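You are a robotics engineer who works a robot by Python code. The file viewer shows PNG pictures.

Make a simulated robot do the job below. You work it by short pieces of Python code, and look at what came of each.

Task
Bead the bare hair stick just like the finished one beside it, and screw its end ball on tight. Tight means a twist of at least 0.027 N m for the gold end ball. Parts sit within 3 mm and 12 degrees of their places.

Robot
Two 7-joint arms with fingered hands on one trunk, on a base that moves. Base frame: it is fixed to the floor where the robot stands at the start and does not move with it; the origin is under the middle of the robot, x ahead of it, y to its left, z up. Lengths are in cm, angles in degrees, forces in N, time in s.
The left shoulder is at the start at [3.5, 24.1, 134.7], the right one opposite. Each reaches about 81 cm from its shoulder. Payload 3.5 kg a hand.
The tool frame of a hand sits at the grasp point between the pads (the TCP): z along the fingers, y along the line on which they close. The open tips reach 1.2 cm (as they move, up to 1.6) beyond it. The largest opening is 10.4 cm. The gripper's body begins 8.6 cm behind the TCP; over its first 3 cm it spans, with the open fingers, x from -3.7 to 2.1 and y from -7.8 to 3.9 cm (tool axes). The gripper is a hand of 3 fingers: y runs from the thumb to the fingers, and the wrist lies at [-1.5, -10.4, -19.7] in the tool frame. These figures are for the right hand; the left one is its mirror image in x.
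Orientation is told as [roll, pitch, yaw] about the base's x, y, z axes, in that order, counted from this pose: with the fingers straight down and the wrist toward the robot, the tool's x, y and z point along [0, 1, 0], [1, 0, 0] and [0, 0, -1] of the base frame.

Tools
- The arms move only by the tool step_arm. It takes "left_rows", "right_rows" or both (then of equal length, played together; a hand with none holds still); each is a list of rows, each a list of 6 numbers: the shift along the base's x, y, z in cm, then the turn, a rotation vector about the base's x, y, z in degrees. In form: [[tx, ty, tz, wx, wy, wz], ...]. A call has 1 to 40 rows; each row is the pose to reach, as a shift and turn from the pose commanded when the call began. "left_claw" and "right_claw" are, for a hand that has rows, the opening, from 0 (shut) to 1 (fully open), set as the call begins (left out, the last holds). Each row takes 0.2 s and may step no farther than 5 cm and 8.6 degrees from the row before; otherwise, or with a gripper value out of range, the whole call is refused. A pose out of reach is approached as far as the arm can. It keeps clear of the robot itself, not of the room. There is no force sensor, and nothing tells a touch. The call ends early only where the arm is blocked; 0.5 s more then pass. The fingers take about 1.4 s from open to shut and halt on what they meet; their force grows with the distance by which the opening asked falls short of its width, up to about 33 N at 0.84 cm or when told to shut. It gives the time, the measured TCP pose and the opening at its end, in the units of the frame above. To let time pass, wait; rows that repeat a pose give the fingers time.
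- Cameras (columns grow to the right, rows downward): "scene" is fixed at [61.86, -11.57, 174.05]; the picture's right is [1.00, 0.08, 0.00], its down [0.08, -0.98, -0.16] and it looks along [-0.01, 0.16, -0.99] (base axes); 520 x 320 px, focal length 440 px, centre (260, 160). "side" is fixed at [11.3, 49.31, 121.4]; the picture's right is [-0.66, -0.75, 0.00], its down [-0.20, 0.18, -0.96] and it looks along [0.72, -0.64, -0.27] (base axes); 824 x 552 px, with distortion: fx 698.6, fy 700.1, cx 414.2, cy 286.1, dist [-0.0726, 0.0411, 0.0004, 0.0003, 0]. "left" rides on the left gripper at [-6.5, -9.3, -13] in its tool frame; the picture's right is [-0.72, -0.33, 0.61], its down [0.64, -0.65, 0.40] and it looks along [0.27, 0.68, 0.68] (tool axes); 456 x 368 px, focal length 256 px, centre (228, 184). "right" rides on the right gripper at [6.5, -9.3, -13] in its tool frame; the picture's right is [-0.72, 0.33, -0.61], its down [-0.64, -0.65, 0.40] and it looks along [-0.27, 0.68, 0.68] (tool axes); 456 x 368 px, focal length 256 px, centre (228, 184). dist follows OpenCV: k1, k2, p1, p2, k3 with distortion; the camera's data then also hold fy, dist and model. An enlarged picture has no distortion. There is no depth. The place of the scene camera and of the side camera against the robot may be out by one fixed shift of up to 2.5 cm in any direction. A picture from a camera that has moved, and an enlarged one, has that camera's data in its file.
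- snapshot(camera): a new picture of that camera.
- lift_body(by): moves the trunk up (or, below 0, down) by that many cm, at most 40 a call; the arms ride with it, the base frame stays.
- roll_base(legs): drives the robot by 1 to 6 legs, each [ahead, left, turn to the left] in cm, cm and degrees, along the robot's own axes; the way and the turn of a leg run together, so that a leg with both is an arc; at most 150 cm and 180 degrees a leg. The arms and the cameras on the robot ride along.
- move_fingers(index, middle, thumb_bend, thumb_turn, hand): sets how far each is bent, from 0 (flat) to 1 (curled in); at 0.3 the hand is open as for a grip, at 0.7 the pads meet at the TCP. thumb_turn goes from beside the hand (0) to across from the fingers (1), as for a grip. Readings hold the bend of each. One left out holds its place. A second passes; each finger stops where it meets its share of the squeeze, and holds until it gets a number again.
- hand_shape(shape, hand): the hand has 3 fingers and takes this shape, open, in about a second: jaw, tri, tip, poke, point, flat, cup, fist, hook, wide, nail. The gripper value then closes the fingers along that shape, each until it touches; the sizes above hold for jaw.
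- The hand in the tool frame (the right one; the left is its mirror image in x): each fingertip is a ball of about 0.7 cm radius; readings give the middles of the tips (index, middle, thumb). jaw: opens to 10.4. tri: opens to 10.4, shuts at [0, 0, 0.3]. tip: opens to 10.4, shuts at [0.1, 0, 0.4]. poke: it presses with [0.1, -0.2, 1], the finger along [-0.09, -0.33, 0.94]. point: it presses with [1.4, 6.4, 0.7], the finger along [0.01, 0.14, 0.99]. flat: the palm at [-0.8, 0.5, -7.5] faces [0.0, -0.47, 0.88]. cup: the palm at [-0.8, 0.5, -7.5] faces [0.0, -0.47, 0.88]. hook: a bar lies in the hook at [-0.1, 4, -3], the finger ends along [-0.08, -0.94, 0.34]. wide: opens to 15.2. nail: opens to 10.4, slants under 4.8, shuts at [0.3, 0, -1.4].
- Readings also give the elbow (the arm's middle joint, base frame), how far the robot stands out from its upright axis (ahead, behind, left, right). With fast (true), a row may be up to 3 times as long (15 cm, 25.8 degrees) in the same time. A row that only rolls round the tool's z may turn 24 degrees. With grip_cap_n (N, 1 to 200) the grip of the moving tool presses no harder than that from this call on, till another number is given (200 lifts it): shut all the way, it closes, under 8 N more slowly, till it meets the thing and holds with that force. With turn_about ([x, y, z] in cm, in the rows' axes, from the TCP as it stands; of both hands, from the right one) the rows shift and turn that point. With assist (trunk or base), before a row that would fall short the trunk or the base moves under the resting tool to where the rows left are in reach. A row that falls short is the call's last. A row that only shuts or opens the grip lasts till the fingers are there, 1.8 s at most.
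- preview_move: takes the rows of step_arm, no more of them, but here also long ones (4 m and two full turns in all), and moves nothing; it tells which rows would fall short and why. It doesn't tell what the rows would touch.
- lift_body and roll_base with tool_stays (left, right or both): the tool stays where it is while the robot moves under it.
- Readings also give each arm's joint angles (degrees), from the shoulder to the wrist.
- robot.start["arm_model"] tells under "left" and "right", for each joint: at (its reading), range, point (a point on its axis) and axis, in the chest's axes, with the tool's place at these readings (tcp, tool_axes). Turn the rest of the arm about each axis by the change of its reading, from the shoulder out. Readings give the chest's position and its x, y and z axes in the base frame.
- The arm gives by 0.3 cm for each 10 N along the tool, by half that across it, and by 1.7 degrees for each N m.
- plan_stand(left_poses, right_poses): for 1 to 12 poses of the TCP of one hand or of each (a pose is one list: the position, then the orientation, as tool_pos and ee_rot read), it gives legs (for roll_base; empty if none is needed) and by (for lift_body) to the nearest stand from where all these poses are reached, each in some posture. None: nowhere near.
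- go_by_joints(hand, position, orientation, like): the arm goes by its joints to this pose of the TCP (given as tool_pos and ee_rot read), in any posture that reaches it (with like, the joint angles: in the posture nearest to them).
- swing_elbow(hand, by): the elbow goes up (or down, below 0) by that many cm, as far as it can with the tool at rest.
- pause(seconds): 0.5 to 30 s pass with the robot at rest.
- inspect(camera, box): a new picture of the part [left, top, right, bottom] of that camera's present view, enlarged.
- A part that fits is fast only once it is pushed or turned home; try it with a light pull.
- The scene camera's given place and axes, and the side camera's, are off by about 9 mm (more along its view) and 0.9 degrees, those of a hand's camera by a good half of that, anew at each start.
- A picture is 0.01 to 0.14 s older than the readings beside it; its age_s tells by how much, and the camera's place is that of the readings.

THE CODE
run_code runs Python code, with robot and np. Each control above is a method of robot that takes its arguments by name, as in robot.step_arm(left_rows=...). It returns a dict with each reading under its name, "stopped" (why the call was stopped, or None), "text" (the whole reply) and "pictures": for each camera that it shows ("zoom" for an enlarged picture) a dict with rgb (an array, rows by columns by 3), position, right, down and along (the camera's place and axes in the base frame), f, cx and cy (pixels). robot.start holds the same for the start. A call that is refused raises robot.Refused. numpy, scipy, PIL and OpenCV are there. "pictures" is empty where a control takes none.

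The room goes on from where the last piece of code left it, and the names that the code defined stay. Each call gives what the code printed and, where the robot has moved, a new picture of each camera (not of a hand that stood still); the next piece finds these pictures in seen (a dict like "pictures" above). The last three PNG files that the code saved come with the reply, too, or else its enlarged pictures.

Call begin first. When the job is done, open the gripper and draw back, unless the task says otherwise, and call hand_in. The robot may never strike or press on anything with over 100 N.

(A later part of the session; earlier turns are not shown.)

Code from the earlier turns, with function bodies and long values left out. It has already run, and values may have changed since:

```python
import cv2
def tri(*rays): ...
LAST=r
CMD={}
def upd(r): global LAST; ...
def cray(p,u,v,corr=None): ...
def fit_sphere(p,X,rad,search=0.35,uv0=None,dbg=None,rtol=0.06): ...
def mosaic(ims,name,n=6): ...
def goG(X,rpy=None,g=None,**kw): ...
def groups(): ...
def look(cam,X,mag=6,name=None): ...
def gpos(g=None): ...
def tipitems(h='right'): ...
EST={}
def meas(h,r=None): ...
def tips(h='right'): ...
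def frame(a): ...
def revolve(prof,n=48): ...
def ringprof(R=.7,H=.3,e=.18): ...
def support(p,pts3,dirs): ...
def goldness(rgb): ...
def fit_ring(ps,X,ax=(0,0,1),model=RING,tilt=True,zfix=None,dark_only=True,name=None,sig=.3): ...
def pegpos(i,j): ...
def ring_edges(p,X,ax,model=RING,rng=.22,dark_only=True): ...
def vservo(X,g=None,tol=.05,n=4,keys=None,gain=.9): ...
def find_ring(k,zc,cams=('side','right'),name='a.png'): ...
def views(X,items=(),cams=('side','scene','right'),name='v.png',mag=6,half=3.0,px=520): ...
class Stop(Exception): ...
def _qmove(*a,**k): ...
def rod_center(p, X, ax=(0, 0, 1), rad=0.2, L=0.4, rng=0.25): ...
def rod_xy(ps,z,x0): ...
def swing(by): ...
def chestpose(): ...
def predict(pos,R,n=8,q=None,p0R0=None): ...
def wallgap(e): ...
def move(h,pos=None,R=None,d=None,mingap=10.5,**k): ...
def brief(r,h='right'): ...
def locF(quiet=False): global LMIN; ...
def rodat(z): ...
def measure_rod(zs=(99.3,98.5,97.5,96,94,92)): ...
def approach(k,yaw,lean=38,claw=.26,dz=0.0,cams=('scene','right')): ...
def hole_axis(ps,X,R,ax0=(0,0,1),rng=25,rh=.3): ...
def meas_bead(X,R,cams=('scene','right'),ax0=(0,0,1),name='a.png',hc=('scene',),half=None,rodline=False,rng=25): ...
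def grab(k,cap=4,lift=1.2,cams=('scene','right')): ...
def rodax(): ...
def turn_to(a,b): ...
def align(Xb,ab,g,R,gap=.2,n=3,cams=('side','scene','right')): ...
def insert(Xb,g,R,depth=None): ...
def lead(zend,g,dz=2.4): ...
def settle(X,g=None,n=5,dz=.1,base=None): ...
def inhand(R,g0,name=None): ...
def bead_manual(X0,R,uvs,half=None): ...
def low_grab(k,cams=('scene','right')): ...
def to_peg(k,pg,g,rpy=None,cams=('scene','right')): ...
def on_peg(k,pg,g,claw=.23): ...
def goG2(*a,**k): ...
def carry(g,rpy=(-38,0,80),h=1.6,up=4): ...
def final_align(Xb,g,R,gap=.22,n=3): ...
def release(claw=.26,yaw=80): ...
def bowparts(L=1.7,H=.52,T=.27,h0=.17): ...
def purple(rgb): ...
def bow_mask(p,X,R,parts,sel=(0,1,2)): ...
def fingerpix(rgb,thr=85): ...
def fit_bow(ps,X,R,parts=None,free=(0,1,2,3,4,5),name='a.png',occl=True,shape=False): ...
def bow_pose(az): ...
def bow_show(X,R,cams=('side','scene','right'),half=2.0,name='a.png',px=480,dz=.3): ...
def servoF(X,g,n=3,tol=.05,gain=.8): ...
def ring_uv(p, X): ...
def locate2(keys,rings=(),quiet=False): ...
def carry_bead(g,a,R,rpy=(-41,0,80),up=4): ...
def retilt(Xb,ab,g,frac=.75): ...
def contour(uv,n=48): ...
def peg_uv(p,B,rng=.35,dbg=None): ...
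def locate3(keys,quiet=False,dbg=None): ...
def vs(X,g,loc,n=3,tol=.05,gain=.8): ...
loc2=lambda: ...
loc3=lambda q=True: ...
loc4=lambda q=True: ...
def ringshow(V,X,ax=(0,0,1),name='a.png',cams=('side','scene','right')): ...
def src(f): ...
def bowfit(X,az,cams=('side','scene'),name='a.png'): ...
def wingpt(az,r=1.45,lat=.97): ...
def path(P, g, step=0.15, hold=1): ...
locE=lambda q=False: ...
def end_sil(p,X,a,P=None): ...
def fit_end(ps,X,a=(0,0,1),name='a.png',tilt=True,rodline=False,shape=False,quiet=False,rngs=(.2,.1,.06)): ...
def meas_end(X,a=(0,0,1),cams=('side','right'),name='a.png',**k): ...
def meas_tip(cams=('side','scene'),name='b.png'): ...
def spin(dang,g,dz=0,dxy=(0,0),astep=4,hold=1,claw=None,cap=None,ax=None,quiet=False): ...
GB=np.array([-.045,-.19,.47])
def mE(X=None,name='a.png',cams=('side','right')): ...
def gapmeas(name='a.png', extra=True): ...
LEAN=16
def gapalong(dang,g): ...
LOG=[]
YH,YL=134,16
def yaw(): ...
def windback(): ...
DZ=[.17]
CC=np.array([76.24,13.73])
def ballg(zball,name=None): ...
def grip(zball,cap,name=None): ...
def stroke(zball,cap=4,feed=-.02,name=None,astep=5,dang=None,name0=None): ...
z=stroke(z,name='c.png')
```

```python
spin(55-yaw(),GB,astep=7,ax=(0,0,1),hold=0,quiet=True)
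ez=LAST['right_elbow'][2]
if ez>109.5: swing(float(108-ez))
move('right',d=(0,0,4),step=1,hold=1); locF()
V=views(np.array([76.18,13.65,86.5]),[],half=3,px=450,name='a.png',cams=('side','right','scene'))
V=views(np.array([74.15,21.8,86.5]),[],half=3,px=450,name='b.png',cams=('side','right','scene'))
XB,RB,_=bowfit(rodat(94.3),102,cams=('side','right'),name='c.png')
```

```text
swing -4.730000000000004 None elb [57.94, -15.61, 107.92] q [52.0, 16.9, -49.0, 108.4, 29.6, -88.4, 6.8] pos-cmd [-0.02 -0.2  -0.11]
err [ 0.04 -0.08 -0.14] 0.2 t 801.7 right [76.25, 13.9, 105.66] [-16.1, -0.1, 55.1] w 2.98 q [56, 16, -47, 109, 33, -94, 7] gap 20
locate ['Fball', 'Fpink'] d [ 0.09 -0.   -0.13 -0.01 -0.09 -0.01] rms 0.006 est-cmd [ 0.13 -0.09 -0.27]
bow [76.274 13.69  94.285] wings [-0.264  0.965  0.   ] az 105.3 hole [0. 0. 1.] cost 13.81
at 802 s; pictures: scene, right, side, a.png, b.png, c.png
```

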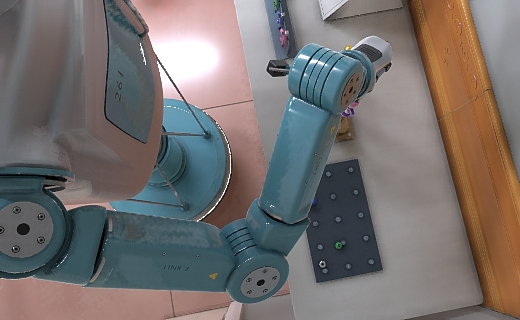

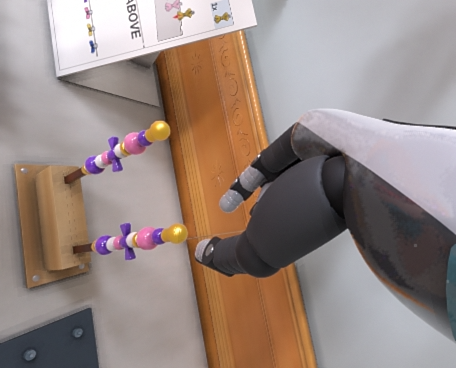

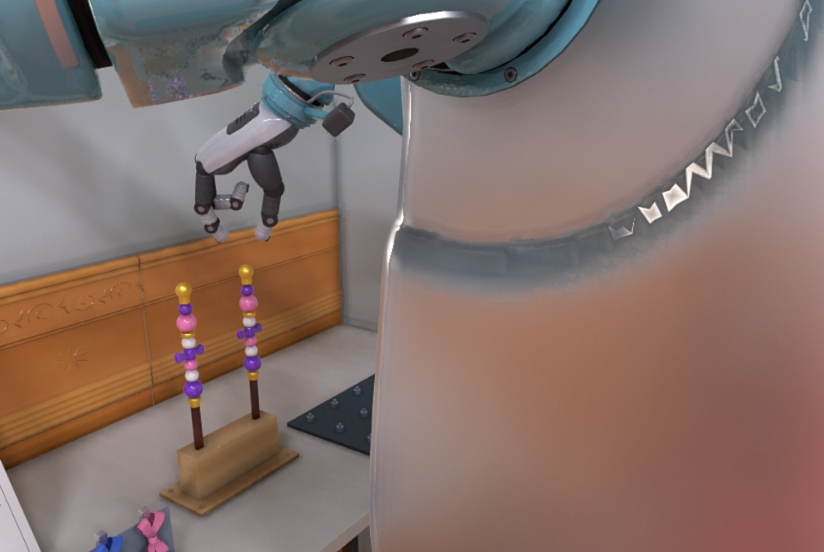

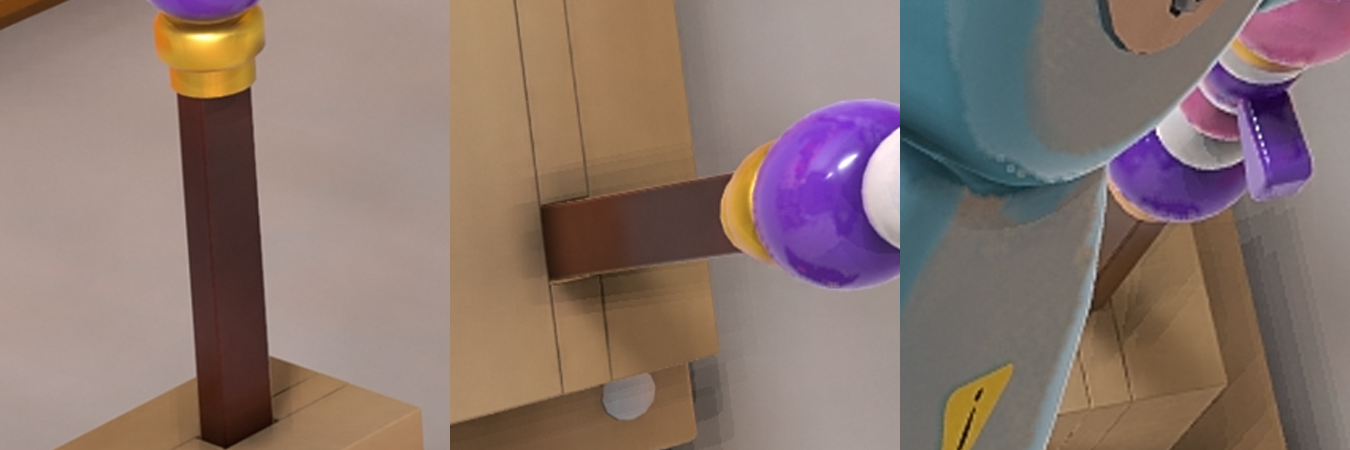

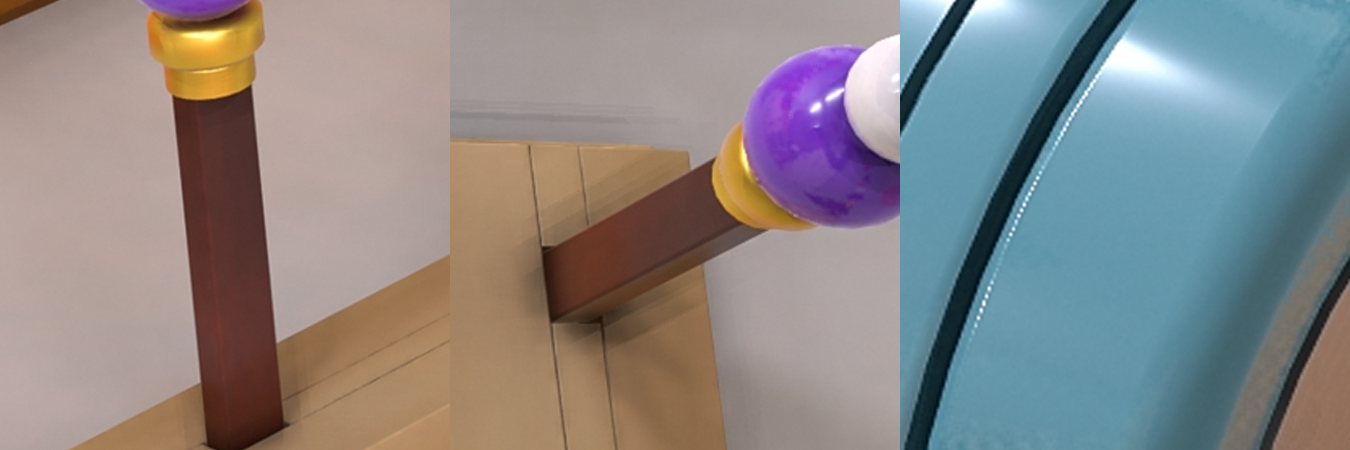

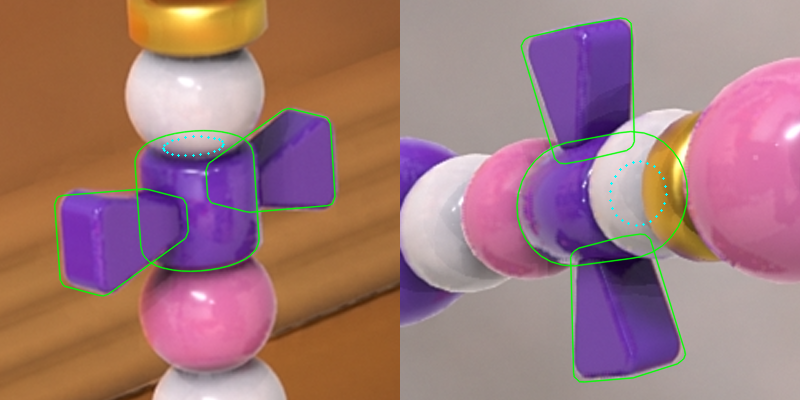

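```python
r=upd(robot.hand_shape(shape='tri',hand='right')); print(r['stopped'],LAST['right_fingertips'])
for c in (.3,.17):
    move('right',d=(0,0,0),claw=c,hold=5,quiet=True); print(c,LAST['right_gripper_width'],LAST['right_fingertips'])
r=upd(robot.hand_shape(shape='jaw',hand='right')); print(r['stopped'],LAST['right_fingertips'])
for c in (.17,.3):
    move('right',d=(0,0,0),claw=c,hold=5,quiet=True); print(c,LAST['right_gripper_width'],LAST['right_fingertips'])
V=views(gpos(),[(T,.72,(0,255,0)) for T in tips()],half=3.5,px=480,name='a.png',cams=('side','right'))
```

```text
None [[0.75, 5.8, 0.31], [-0.89, 5.41, 0.48], [-0.03, -5.78, 0.2]]
0.3 3.0 [[0.93, 2.27, 0.35], [-0.89, 2.37, 0.4], [-0.01, -2.36, 0.4]]
0.17 1.99 [[0.92, 1.58, 0.46], [-0.88, 1.65, 0.28], [-0.02, -1.68, 0.33]]
None [[0.67, 5.65, 0.33], [-1.14, 5.51, 0.54], [0.12, -5.56, 0.28]]
0.17 1.69 [[0.6, 1.46, 0.4], [-1.14, 1.56, 0.41], [0.04, -1.69, 0.28]]
0.3 3.05 [[0.64, 2.22, 0.37], [-1.06, 2.32, 0.4], [-0.03, -2.38, 0.31]]
at 814 s; pictures: scene, side, a.png
```

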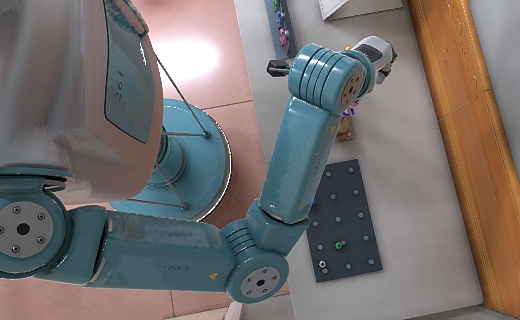

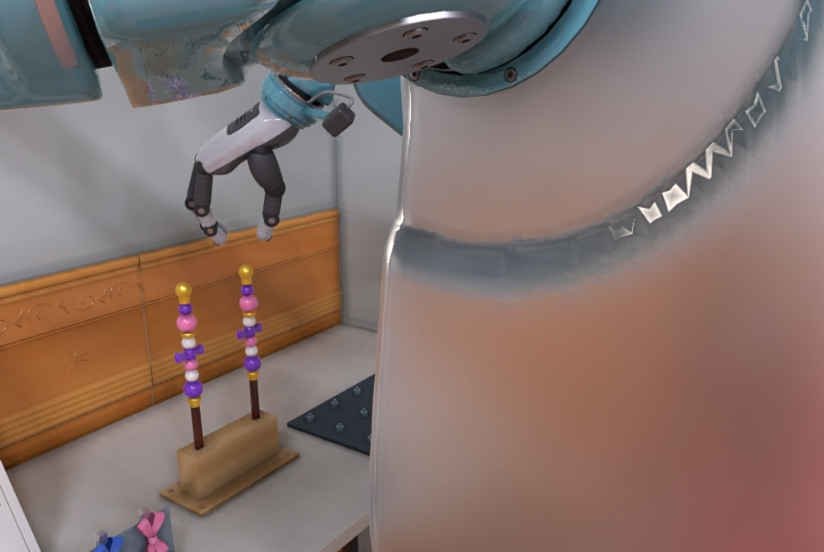

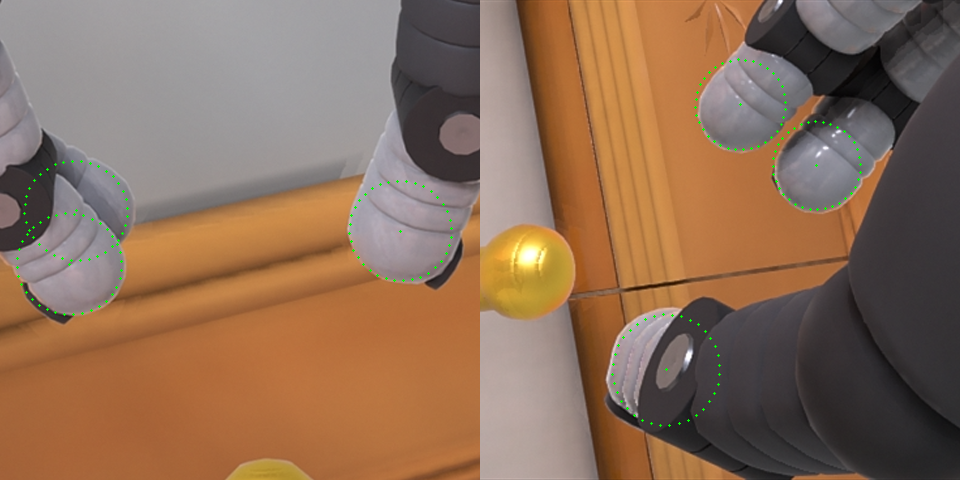

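```python
r=upd(robot.hand_shape(shape='tri',hand='right'))
move('right',d=(0,0,0),claw=.28,hold=5,quiet=True)
GT=np.array([0,.1,.38])
goG2(np.array([76.24,13.72,104.5]),(0,0,100),g=GT,step=1.5,hold=1,quiet=True)
locF(); Xball,ae,g=meas_end(np.r_[76.28,13.6,101.19],rodax(),cams=('side','right'),name=None,tilt=False,rngs=(.3,.2,.1,.06)); print(gpos(GT)-Xball)
_qmove(Xball-gpos(GT),step=.7,hold=1); locF()
Xball,ae,g=meas_end(Xball,rodax(),cams=('side','right'),name=None,tilt=False); print(g-GT); brief(LAST,'right')
V=views(Xball,[(T,.72,(0,255,0)) for T in tips()],half=3.2,px=480,name='a.png',cams=('side','right'))
```

```text
locate ['Fpink', 'Fpurple'] d [-0.   -0.09  0.03 -0.07 -0.05  0.  ] rms 0.003 est-cmd [-0.05 -0.29  0.02]
end [ 76.25   13.617 101.189] axis [0.006 0.001 1.   ] n [91, 62] med 0.01 
[-0.061 -0.185  3.328]
locate ['Fw2'] d [-0.14 -0.   -0.01 -0.    0.01  0.02] rms 0.0 est-cmd [-0.01 -0.22 -0.15]
end [ 76.236  13.624 101.191] axis [0.006 0.001 1.   ] n [69, 82] med 0.005 
[ 0.069 -0.053 -0.165]
t 821.1 right [76.45, 13.59, 101.42] [-0.2, -0.1, 100.3] w 2.9 q [60, 14, -41, 79, 74, -90, -47] gap 21
at 821 s; pictures: scene, right, side, a.png
```

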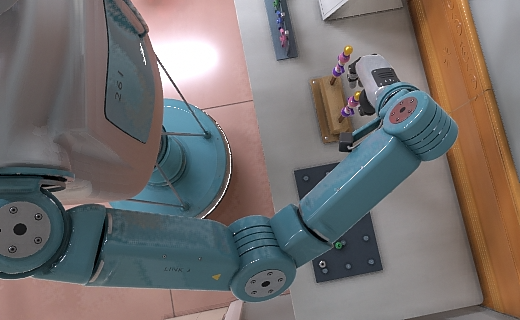

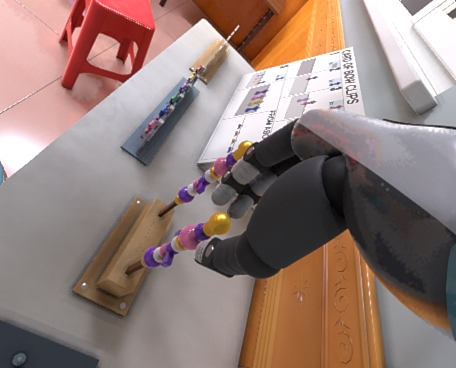

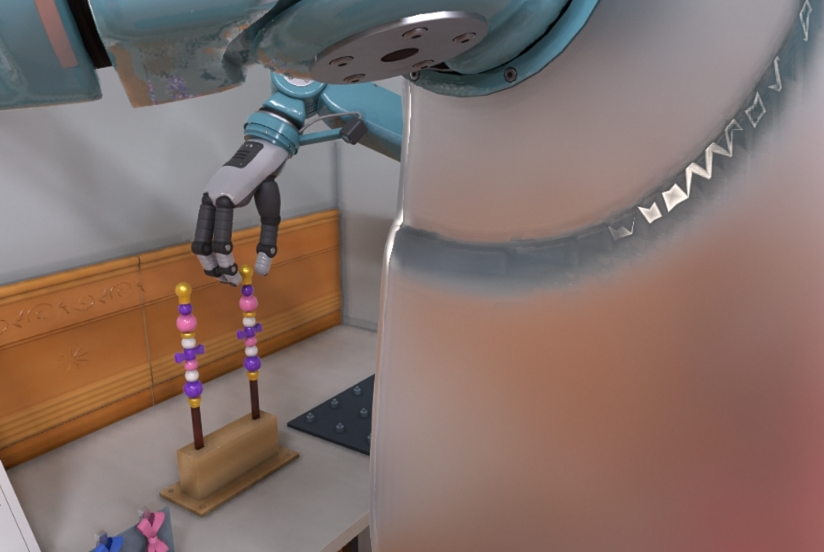

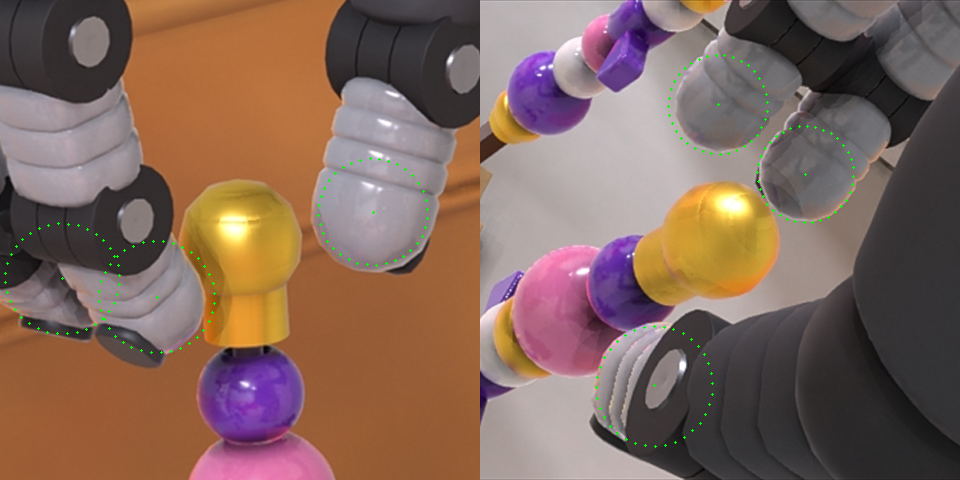

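```python
_qmove(np.array([-.04,0,.12]),hold=1); gapmeas(name=None)
move('right',d=(0,0,0),claw=0,cap=6,hold=4,quiet=True); print(LAST['right_gripper_width'],LAST['right_fingertips'])
def both(name):
    a=views(rodat(100.4),[],half=2.8,px=420,name=None,cams=('side','right')); b=views(np.array([76.18,13.65,86.5]),[],half=3,px=420,name=None,cams=('side',))
    mosaic([a['side_']['rgb'],a['right_']['rgb'],b['side_']['rgb']],name,3)
both('a.png')
spin(-20,GT,astep=2,ax=(0,0,1)); print(LAST['right_fingertips']); both('b.png')
spin(-25,GT,astep=2,ax=(0,0,1)); print(LAST['right_fingertips']); both('c.png'); gapmeas(name=None)
```

```text
pink 97.560 purple 99.036 ball 101.187 | ball-purple 2.151 ball-pink 3.627 xy [76.23 13.62] [76.24 13.62]
0.68 [[0.99, 1.02, 0.42], [-0.81, 1.0, 0.36], [0.03, -1.39, 0.29]]
err [ 0.07 -0.14 -0.13] 0.2 t 826.9 right [76.31, 13.67, 101.54] [-0.1, -0.1, 80.2] w 0.92 q [55, 17, -40, 91, 63, -85, -24] gap 19
[[0.99, 1.02, 0.42], [-0.85, 0.87, 0.43], [-0.03, -1.35, 0.14]]
err [-0.06 -0.13 -0.11] 0.3 t 829.9 right [76.14, 13.69, 101.56] [0.2, -0.2, 55.2] w 0.67 q [51, 17, -40, 102, 45, -86, 5] gap 19
[[0.91, 0.77, 0.39], [-0.96, 1.0, 0.4], [0.11, -1.42, 0.38]]
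pink 97.710 purple 99.225 ball 101.335 | ball-purple 2.110 ball-pink 3.625 xy [76.22 13.59] [76.23 13.61]
at 830 s; pictures: scene, right, side, a.png, b.png, c.png
```

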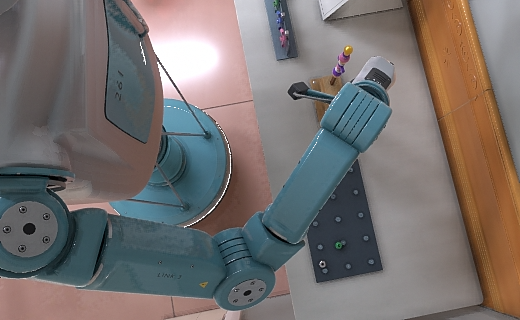

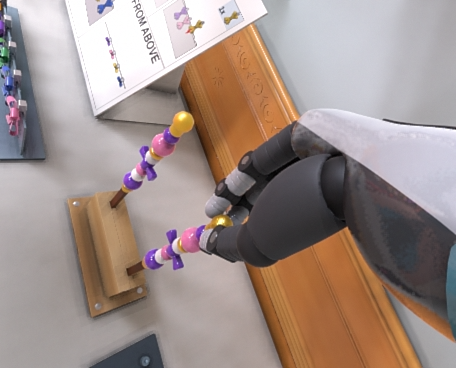

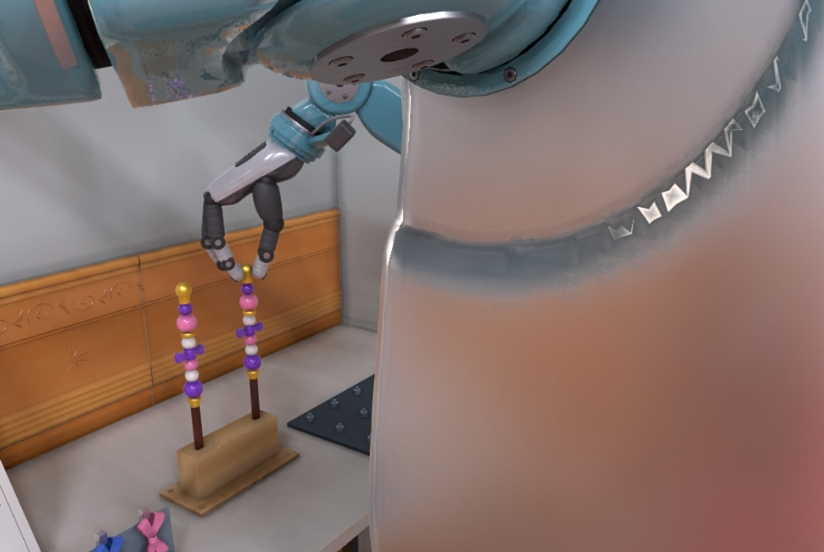

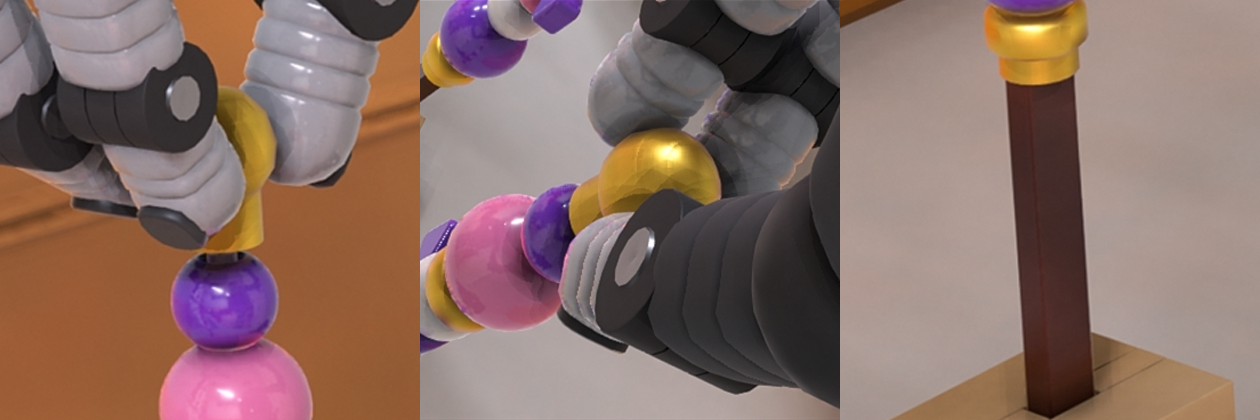

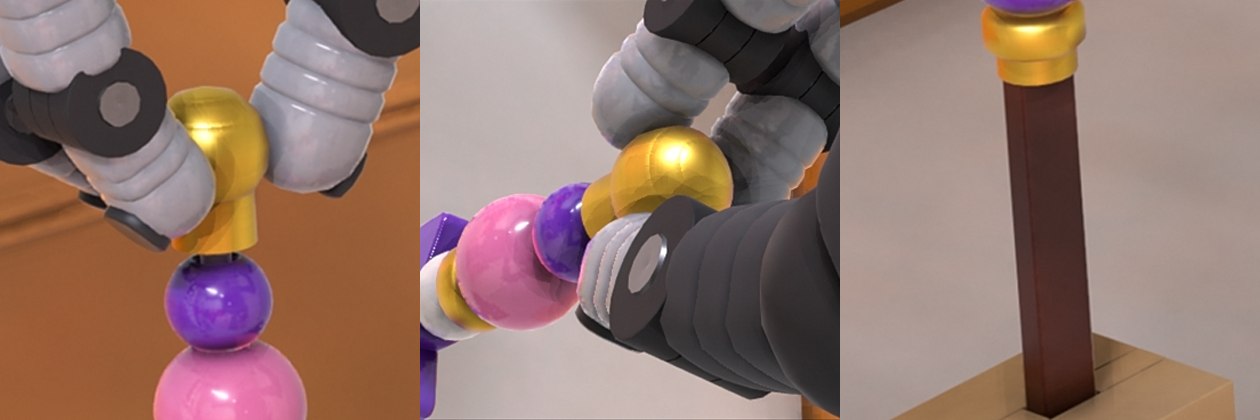

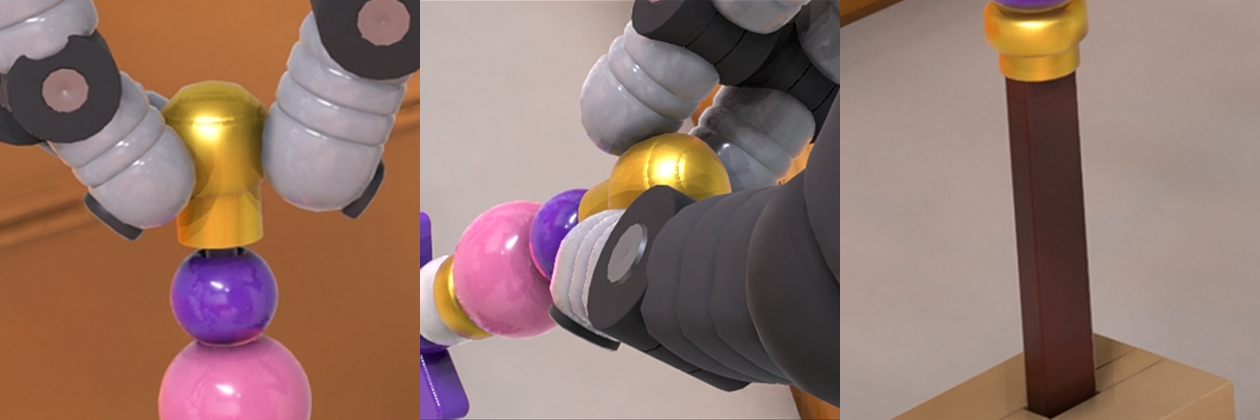

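```python
_qmove(np.array([0,0,-.15]),step=.1,hold=1)
move('right',d=(0,0,0),claw=.28,hold=2,quiet=True); gapmeas(name=None)
pc=CMD['right'][0].copy()
Xpalm=meas('right')[0]+meas('right')[1]@np.array([1,-1,-9.5])
def shot(X,half=4): return views(X,[],cams=('side',),half=half,px=640,name=None)['side_']
def shift(a,b,box):
    x0,y0,x1,y1=box; A=cv2.cvtColor(a['rgb'],cv2.COLOR_RGB2GRAY).astype('f4'); B_=cv2.cvtColor(b['rgb'],cv2.COLOR_RGB2GRAY).astype('f4')
    m=cv2.matchTemplate(B_,A[y0:y1,x0:x1],cv2.TM_CCOEFF_NORMED); j,i=np.unravel_index(m.argmax(),m.shape)
    sub=lambda l,c,r:.5*(l-r)/(l-2*c+r)
    return np.array([i+sub(*m[j,i-1:i+2])-x0,j+sub(*m[j-1:j+2,i])-y0])/80.,m.max()
_qmove(np.array([0,0,1.0]),step=.5,hold=1); _qmove(np.array([0,0,-.55]),step=.2,hold=1)
ref=shot(Xpalm); mosaic([ref['rgb']],'a.png',1); SA=[]
for i in range(5):
    _qmove(np.array([0,0,-.15]),step=.15,hold=2); s,q=shift(ref,shot(Xpalm),(200,200,440,440)); SA.append(s[1]); print('free',round(CMD['right'][0][2]-pc[2],2),s.round(3),round(q,2))
```

```text
pink 97.598 purple 99.128 ball 101.222 | ball-purple 2.094 ball-pink 3.625 xy [76.21 13.57] [76.21 13.58]
free 0.3 [-0.001  0.11 ] 1.0
free 0.15 [0.008 0.21 ] 1.0
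free -0.0 [0.019 0.321] 1.0
free -0.15 [0.036 0.536] 1.0
free -0.3 [0.047 0.646] 1.0
at 839 s; pictures: scene, right, side, a.png
```

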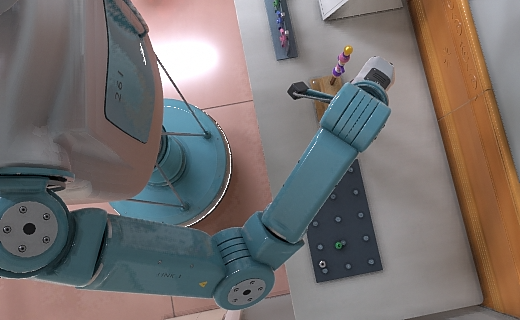

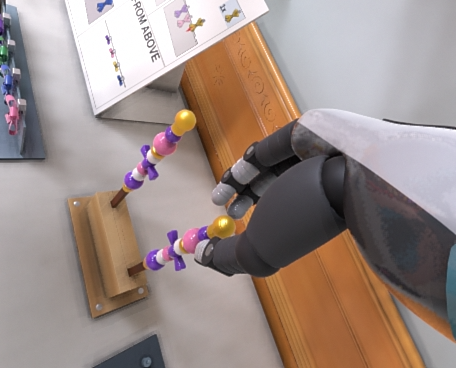

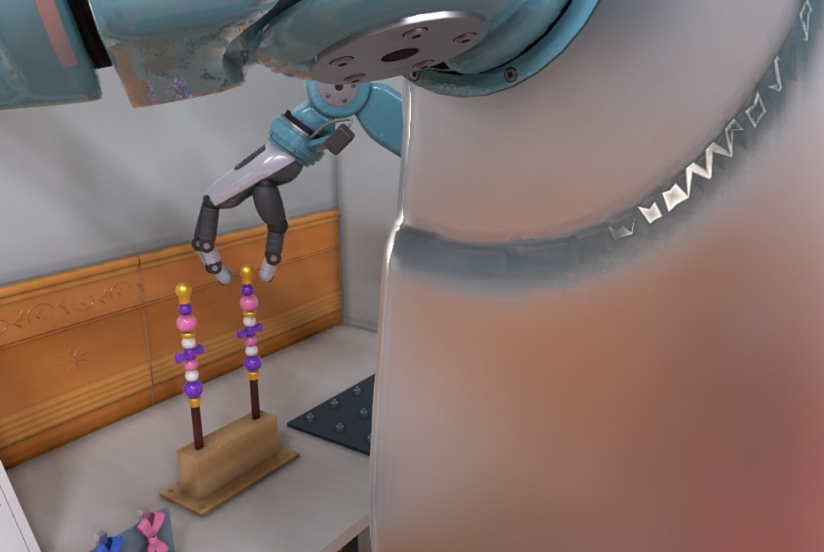

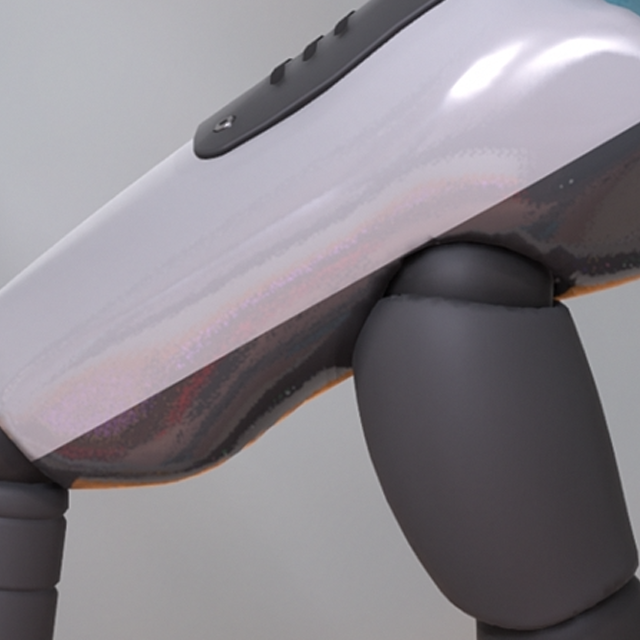

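```python
_qmove(np.array([0,0,1.3]),step=.5,hold=1); _qmove(np.array([0,0,-.55]),step=.2,hold=1)
BOX=(150,40,360,290)
s,q=shift(ref,shot(Xpalm),BOX); print('start open',s.round(3),round(q,2))
move('right',d=(0,0,0),claw=0,cap=6,hold=4,quiet=True)
s,q=shift(ref,shot(Xpalm),BOX); print('closed',s.round(3),round(q,2),LAST['right_gripper_width'])
ims=[shot(rodat(101.0),2.5)['rgb']]
for i in range(5):
    _qmove(np.array([0,0,-.15]),step=.15,hold=2); s,q=shift(ref,shot(Xpalm),BOX); ims.append(shot(rodat(101.0),2.5)['rgb'])
    print('grip',round(CMD['right'][0][2]-pc[2],2),s.round(3),round(q,2),'give %.3f -> %.1f N'%(SA[i]-s[1],(SA[i]-s[1])/.03),LAST['right_gripper_width'])
mosaic([cv2.resize(m,(420,420),interpolation=cv2.INTER_AREA) for m in ims],'a.png',3)
_qmove(np.array([0,0,.2]),step=.1,hold=0); move('right',d=(0,0,0),claw=.28,hold=2,quiet=True); gapmeas(name=None)
```

```text
start open [ 0.119 -0.052] 1.0
closed [ 0.107 -0.09 ] 1.0 0.68
grip 0.3 [ 0.103 -0.062] 1.0 give 0.172 -> 5.7 N 0.51
grip 0.15 [ 0.049 -0.062] 1.0 give 0.273 -> 9.1 N 0.45
grip -0.0 [ 0.012 -0.038] 1.0 give 0.358 -> 11.9 N 0.46
grip -0.15 [-0.004  0.024] 1.0 give 0.512 -> 17.1 N 0.54
grip -0.3 [0.072 0.062] 1.0 give 0.585 -> 19.5 N 0.57
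pink 97.562 purple 99.077 ball 101.186 | ball-purple 2.108 ball-pink 3.624 xy [76.24 13.64] [76.26 13.67]
at 850 s; pictures: scene, right, side, a.png
```

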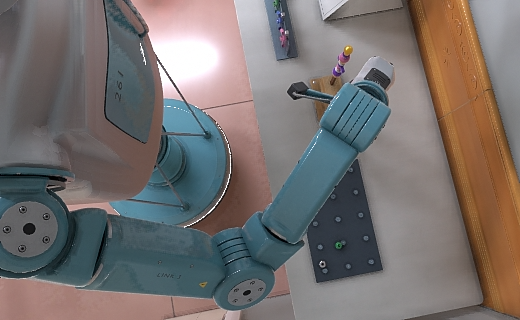

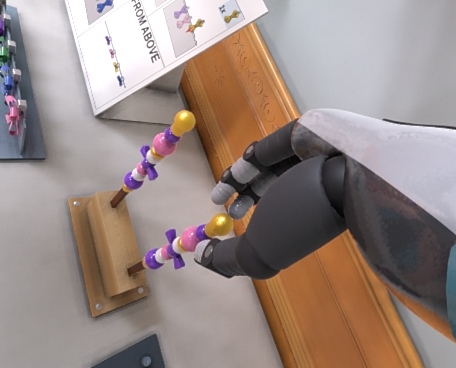

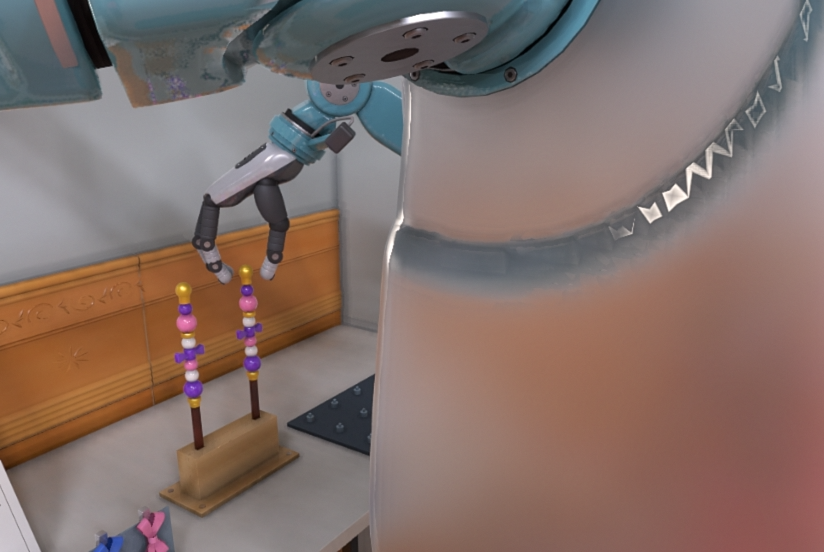

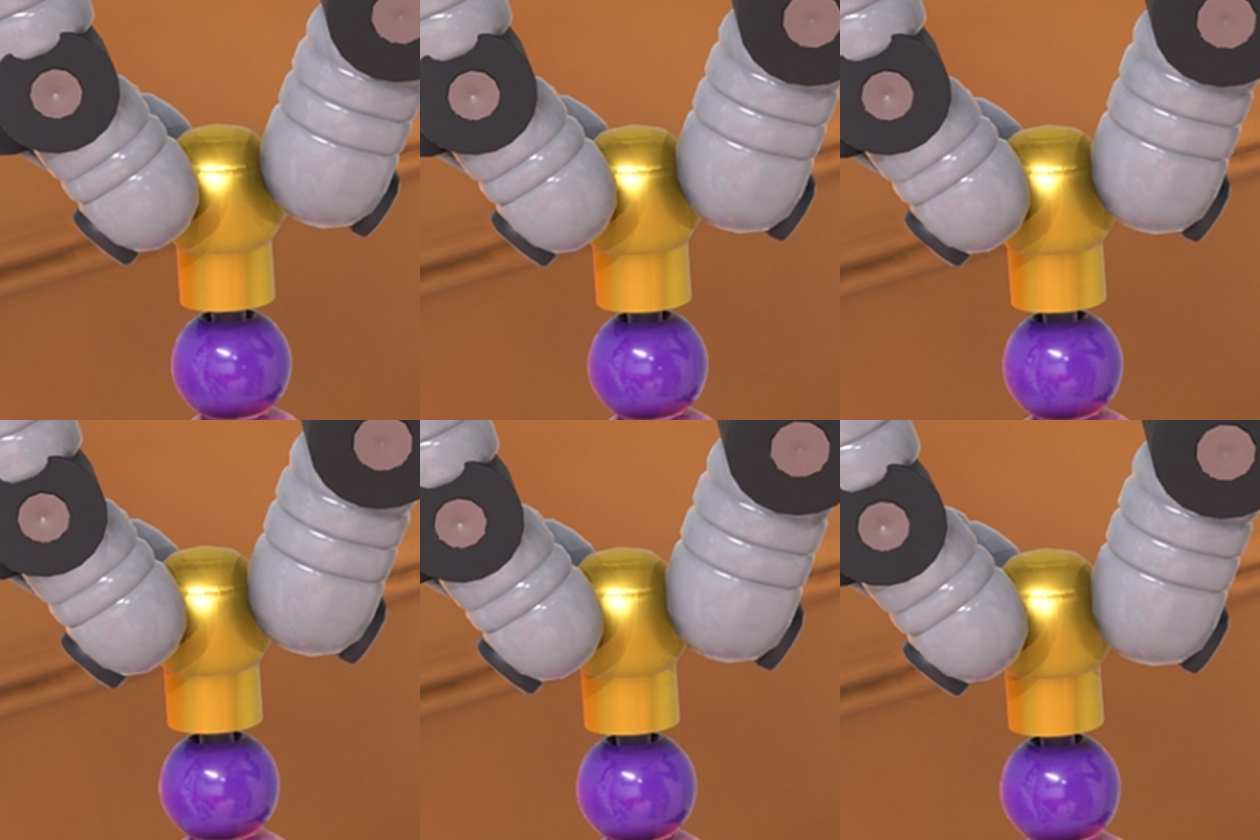

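```python
_qmove(np.array([0,0,pc[2]+.27-CMD['right'][0][2]]),step=.3,hold=0)
spin(105-yaw(),GT,astep=6,ax=(0,0,1),quiet=True); locF(True)
Xball,ae,g=meas_end(Xball,rodax(),cams=('side','right'),name=None,tilt=False); print((g-GT).round(2))
e=CMD['right'][1]@(g-GT)
if np.linalg.norm(e[:2])>.12: _qmove(np.r_[e[:2]*.7,0],hold=1)
move('right',d=(0,0,0),claw=0,cap=6,hold=4,quiet=True); print(LAST['right_gripper_width']); both('a.png')
spin(-60,GT,astep=2.5,ax=(0,0,1)); both('b.png'); gapmeas(name=None)
move('right',d=(0,0,0),claw=.3,hold=3,quiet=True); gapmeas(name='c.png')
```

```text
end [ 76.193  13.665 101.201] axis [0.006 0.001 1.   ] n [69, 82] med 0.005 
[ 0.01 -0.05  0.18]
0.72
err [ 0.11 -0.17  0.04] 0.4 t 861.0 right [76.3, 13.66, 101.83] [0.0, -0.2, 45.4] w 0.59 q [50, 16, -42, 105, 37, -88, 16] gap 20
pink 97.618 purple 99.134 ball 101.247 | ball-purple 2.113 ball-pink 3.629 xy [76.19 13.54] [76.2  13.55]
pink 97.598 purple 99.129 ball 101.224 | ball-purple 2.094 ball-pink 3.626 xy [76.21 13.57] [76.21 13.58]
at 863 s; pictures: scene, right, side, a.png, b.png, c.png
```

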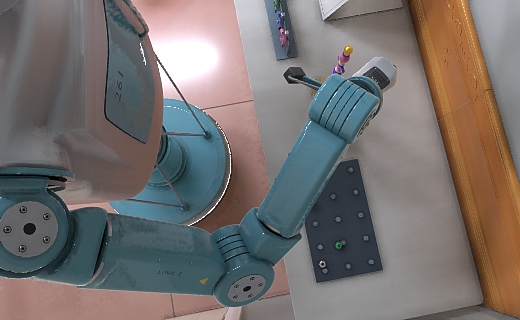

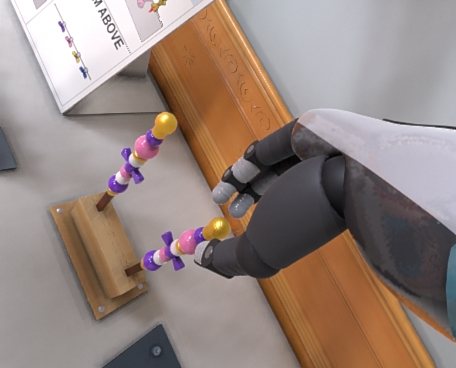

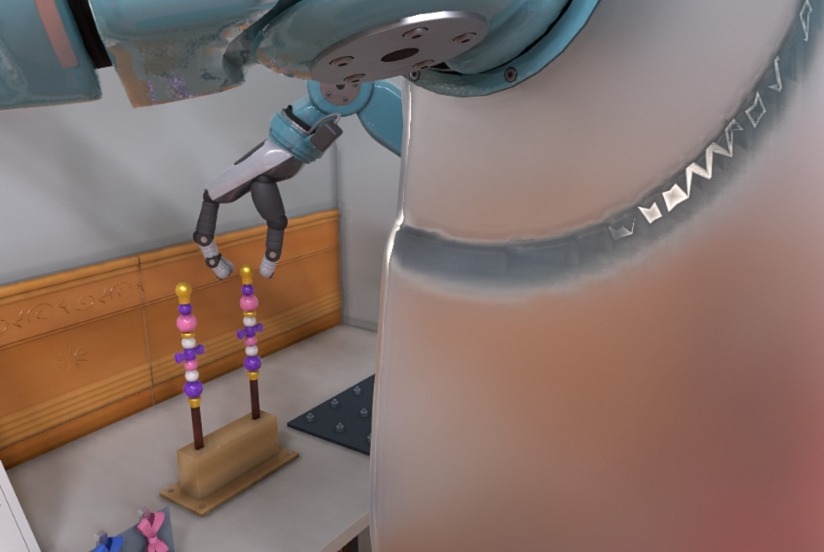

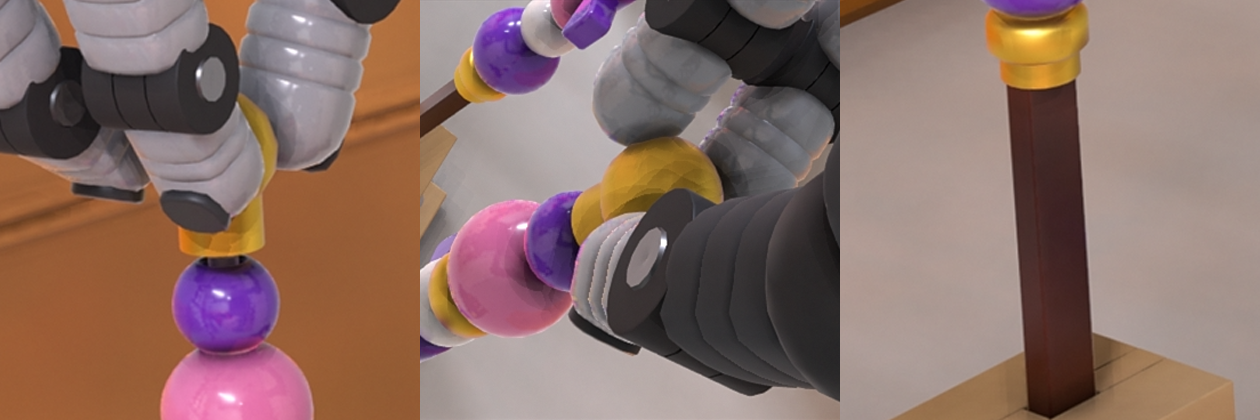

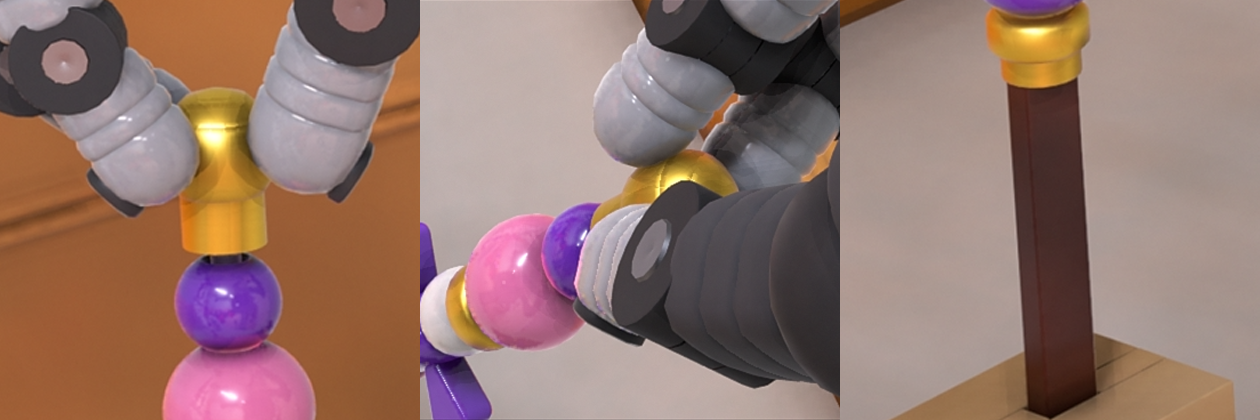

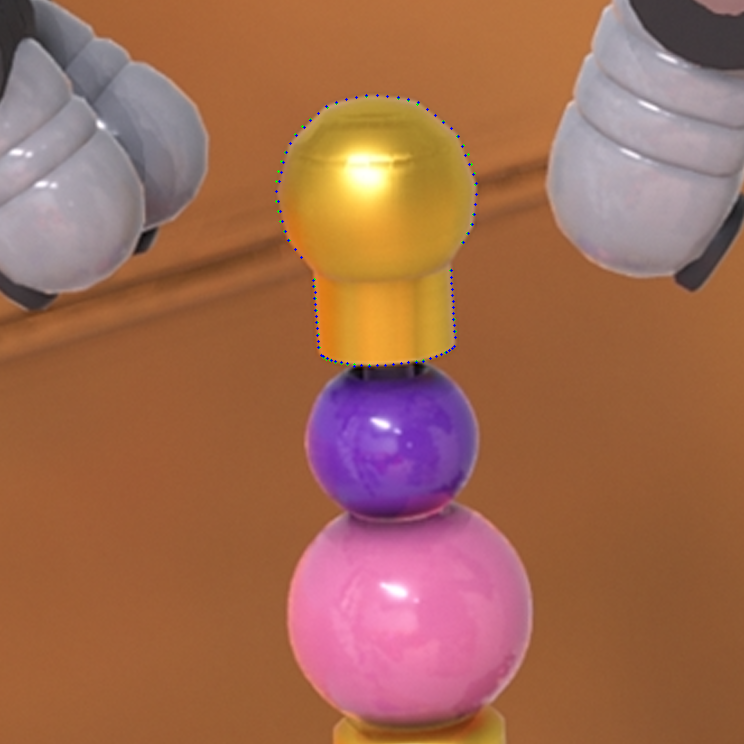

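```python
move('right',d=(0,0,5),step=1,hold=0,quiet=True)
goG2((66,9,107),(-38,0,62),g=GT,step=2,hold=1,claw=.6); locF()
res={}
for nm,c0 in (('new',np.array([76.24,13.63])),('fin',np.array([74.15,21.81]))):
    for k,zz,R_ in (('Lpurple',90.4,1.0),('white1',91.93,.69),('spink',93.12,.69),('white2',95.53,.69),('Lpink',97.65,1.0),('spurple',99.18,.69),('ball',101.19,.8)):
        X=np.r_[c0,zz]; rays=[]
        for c in ('side','right'):
            p=look(c,X,6); f=fit_sphere(p,X,R_,search=.3,rtol=.0) if p is not None else None
            if f: rays.append(cray(p,*f['uv']))
        res[nm,k]=tri(*rays)[0] if len(rays)==2 else np.full(3,np.nan)
for k in ('Lpurple','white1','spink','white2','Lpink','spurple','ball'): print(k,res['new',k].round(2),res['fin',k].round(2),'dz %.2f'%(res['new',k][2]-res['fin',k][2]))
XB,RB,_=bowfit(np.array([76.24,13.63,94.3]),102,cams=('side','right'),name=None)
XF,RF,_=bowfit(np.array([74.15,21.81,94.37]),104,cams=('side','right'),name=None)
V=views(np.array([75.2,17.7,94]),[],half=10,px=700,name='a.png',cams=('side','right'))
V=views(np.array([77,-6,79]),[],half=16,px=600,name='b.png',cams=('scene',))
```

```text
err [ 0.04 -0.08 -0.31] 0.4 t 864.3 right [76.23, 13.75, 106.48] [0.0, -0.2, 45.4] w 3.15 q [56, 15, -40, 106, 41, -94, 17] gap 20
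err [ 0.01  0.07 -0.16] 0.4 t 866.6 right [65.76, 9.09, 107.14] [-38.2, -0.1, 62.3] w 6.08 q [56, 23, -65, 142, 16, -110, 13] gap 17
locate ['Fpink', 'Fw2', 'Fw1'] d [ 0.02 -0.1  -0.03 -0.17 -0.07 -0.02] rms 0.005 est-cmd [ 0.04 -0.03 -0.19]
Lpurple [76.3  13.58 90.41] [74.19 21.81 90.43] dz -0.02
white1 [76.33 13.55 91.92] [74.18 21.79 91.96] dz -0.03
spink [76.36 13.58 93.1 ] [74.15 21.8  93.16] dz -0.06
white2 [76.27 13.58 95.51] [74.16 21.8  95.59] dz -0.08
Lpink [76.24 13.51 97.59] [74.16 21.81 97.71] dz -0.12
spurple [76.27 13.56 99.07] [74.14 21.83 99.2 ] dz -0.13
ball [ 76.28  13.53 101.22] [ 74.13  21.82 101.2 ] dz 0.01
bow [76.383 13.582 94.283] wings [-0.193  0.981  0.   ] az 101.1 hole [0. 0. 1.] cost 7.10
bow [74.178 21.809 94.367] wings [-0.262  0.965  0.   ] az 105.2 hole [0. 0. 1.] cost 6.69
at 867 s; pictures: scene, right, side, a.png, b.png
```

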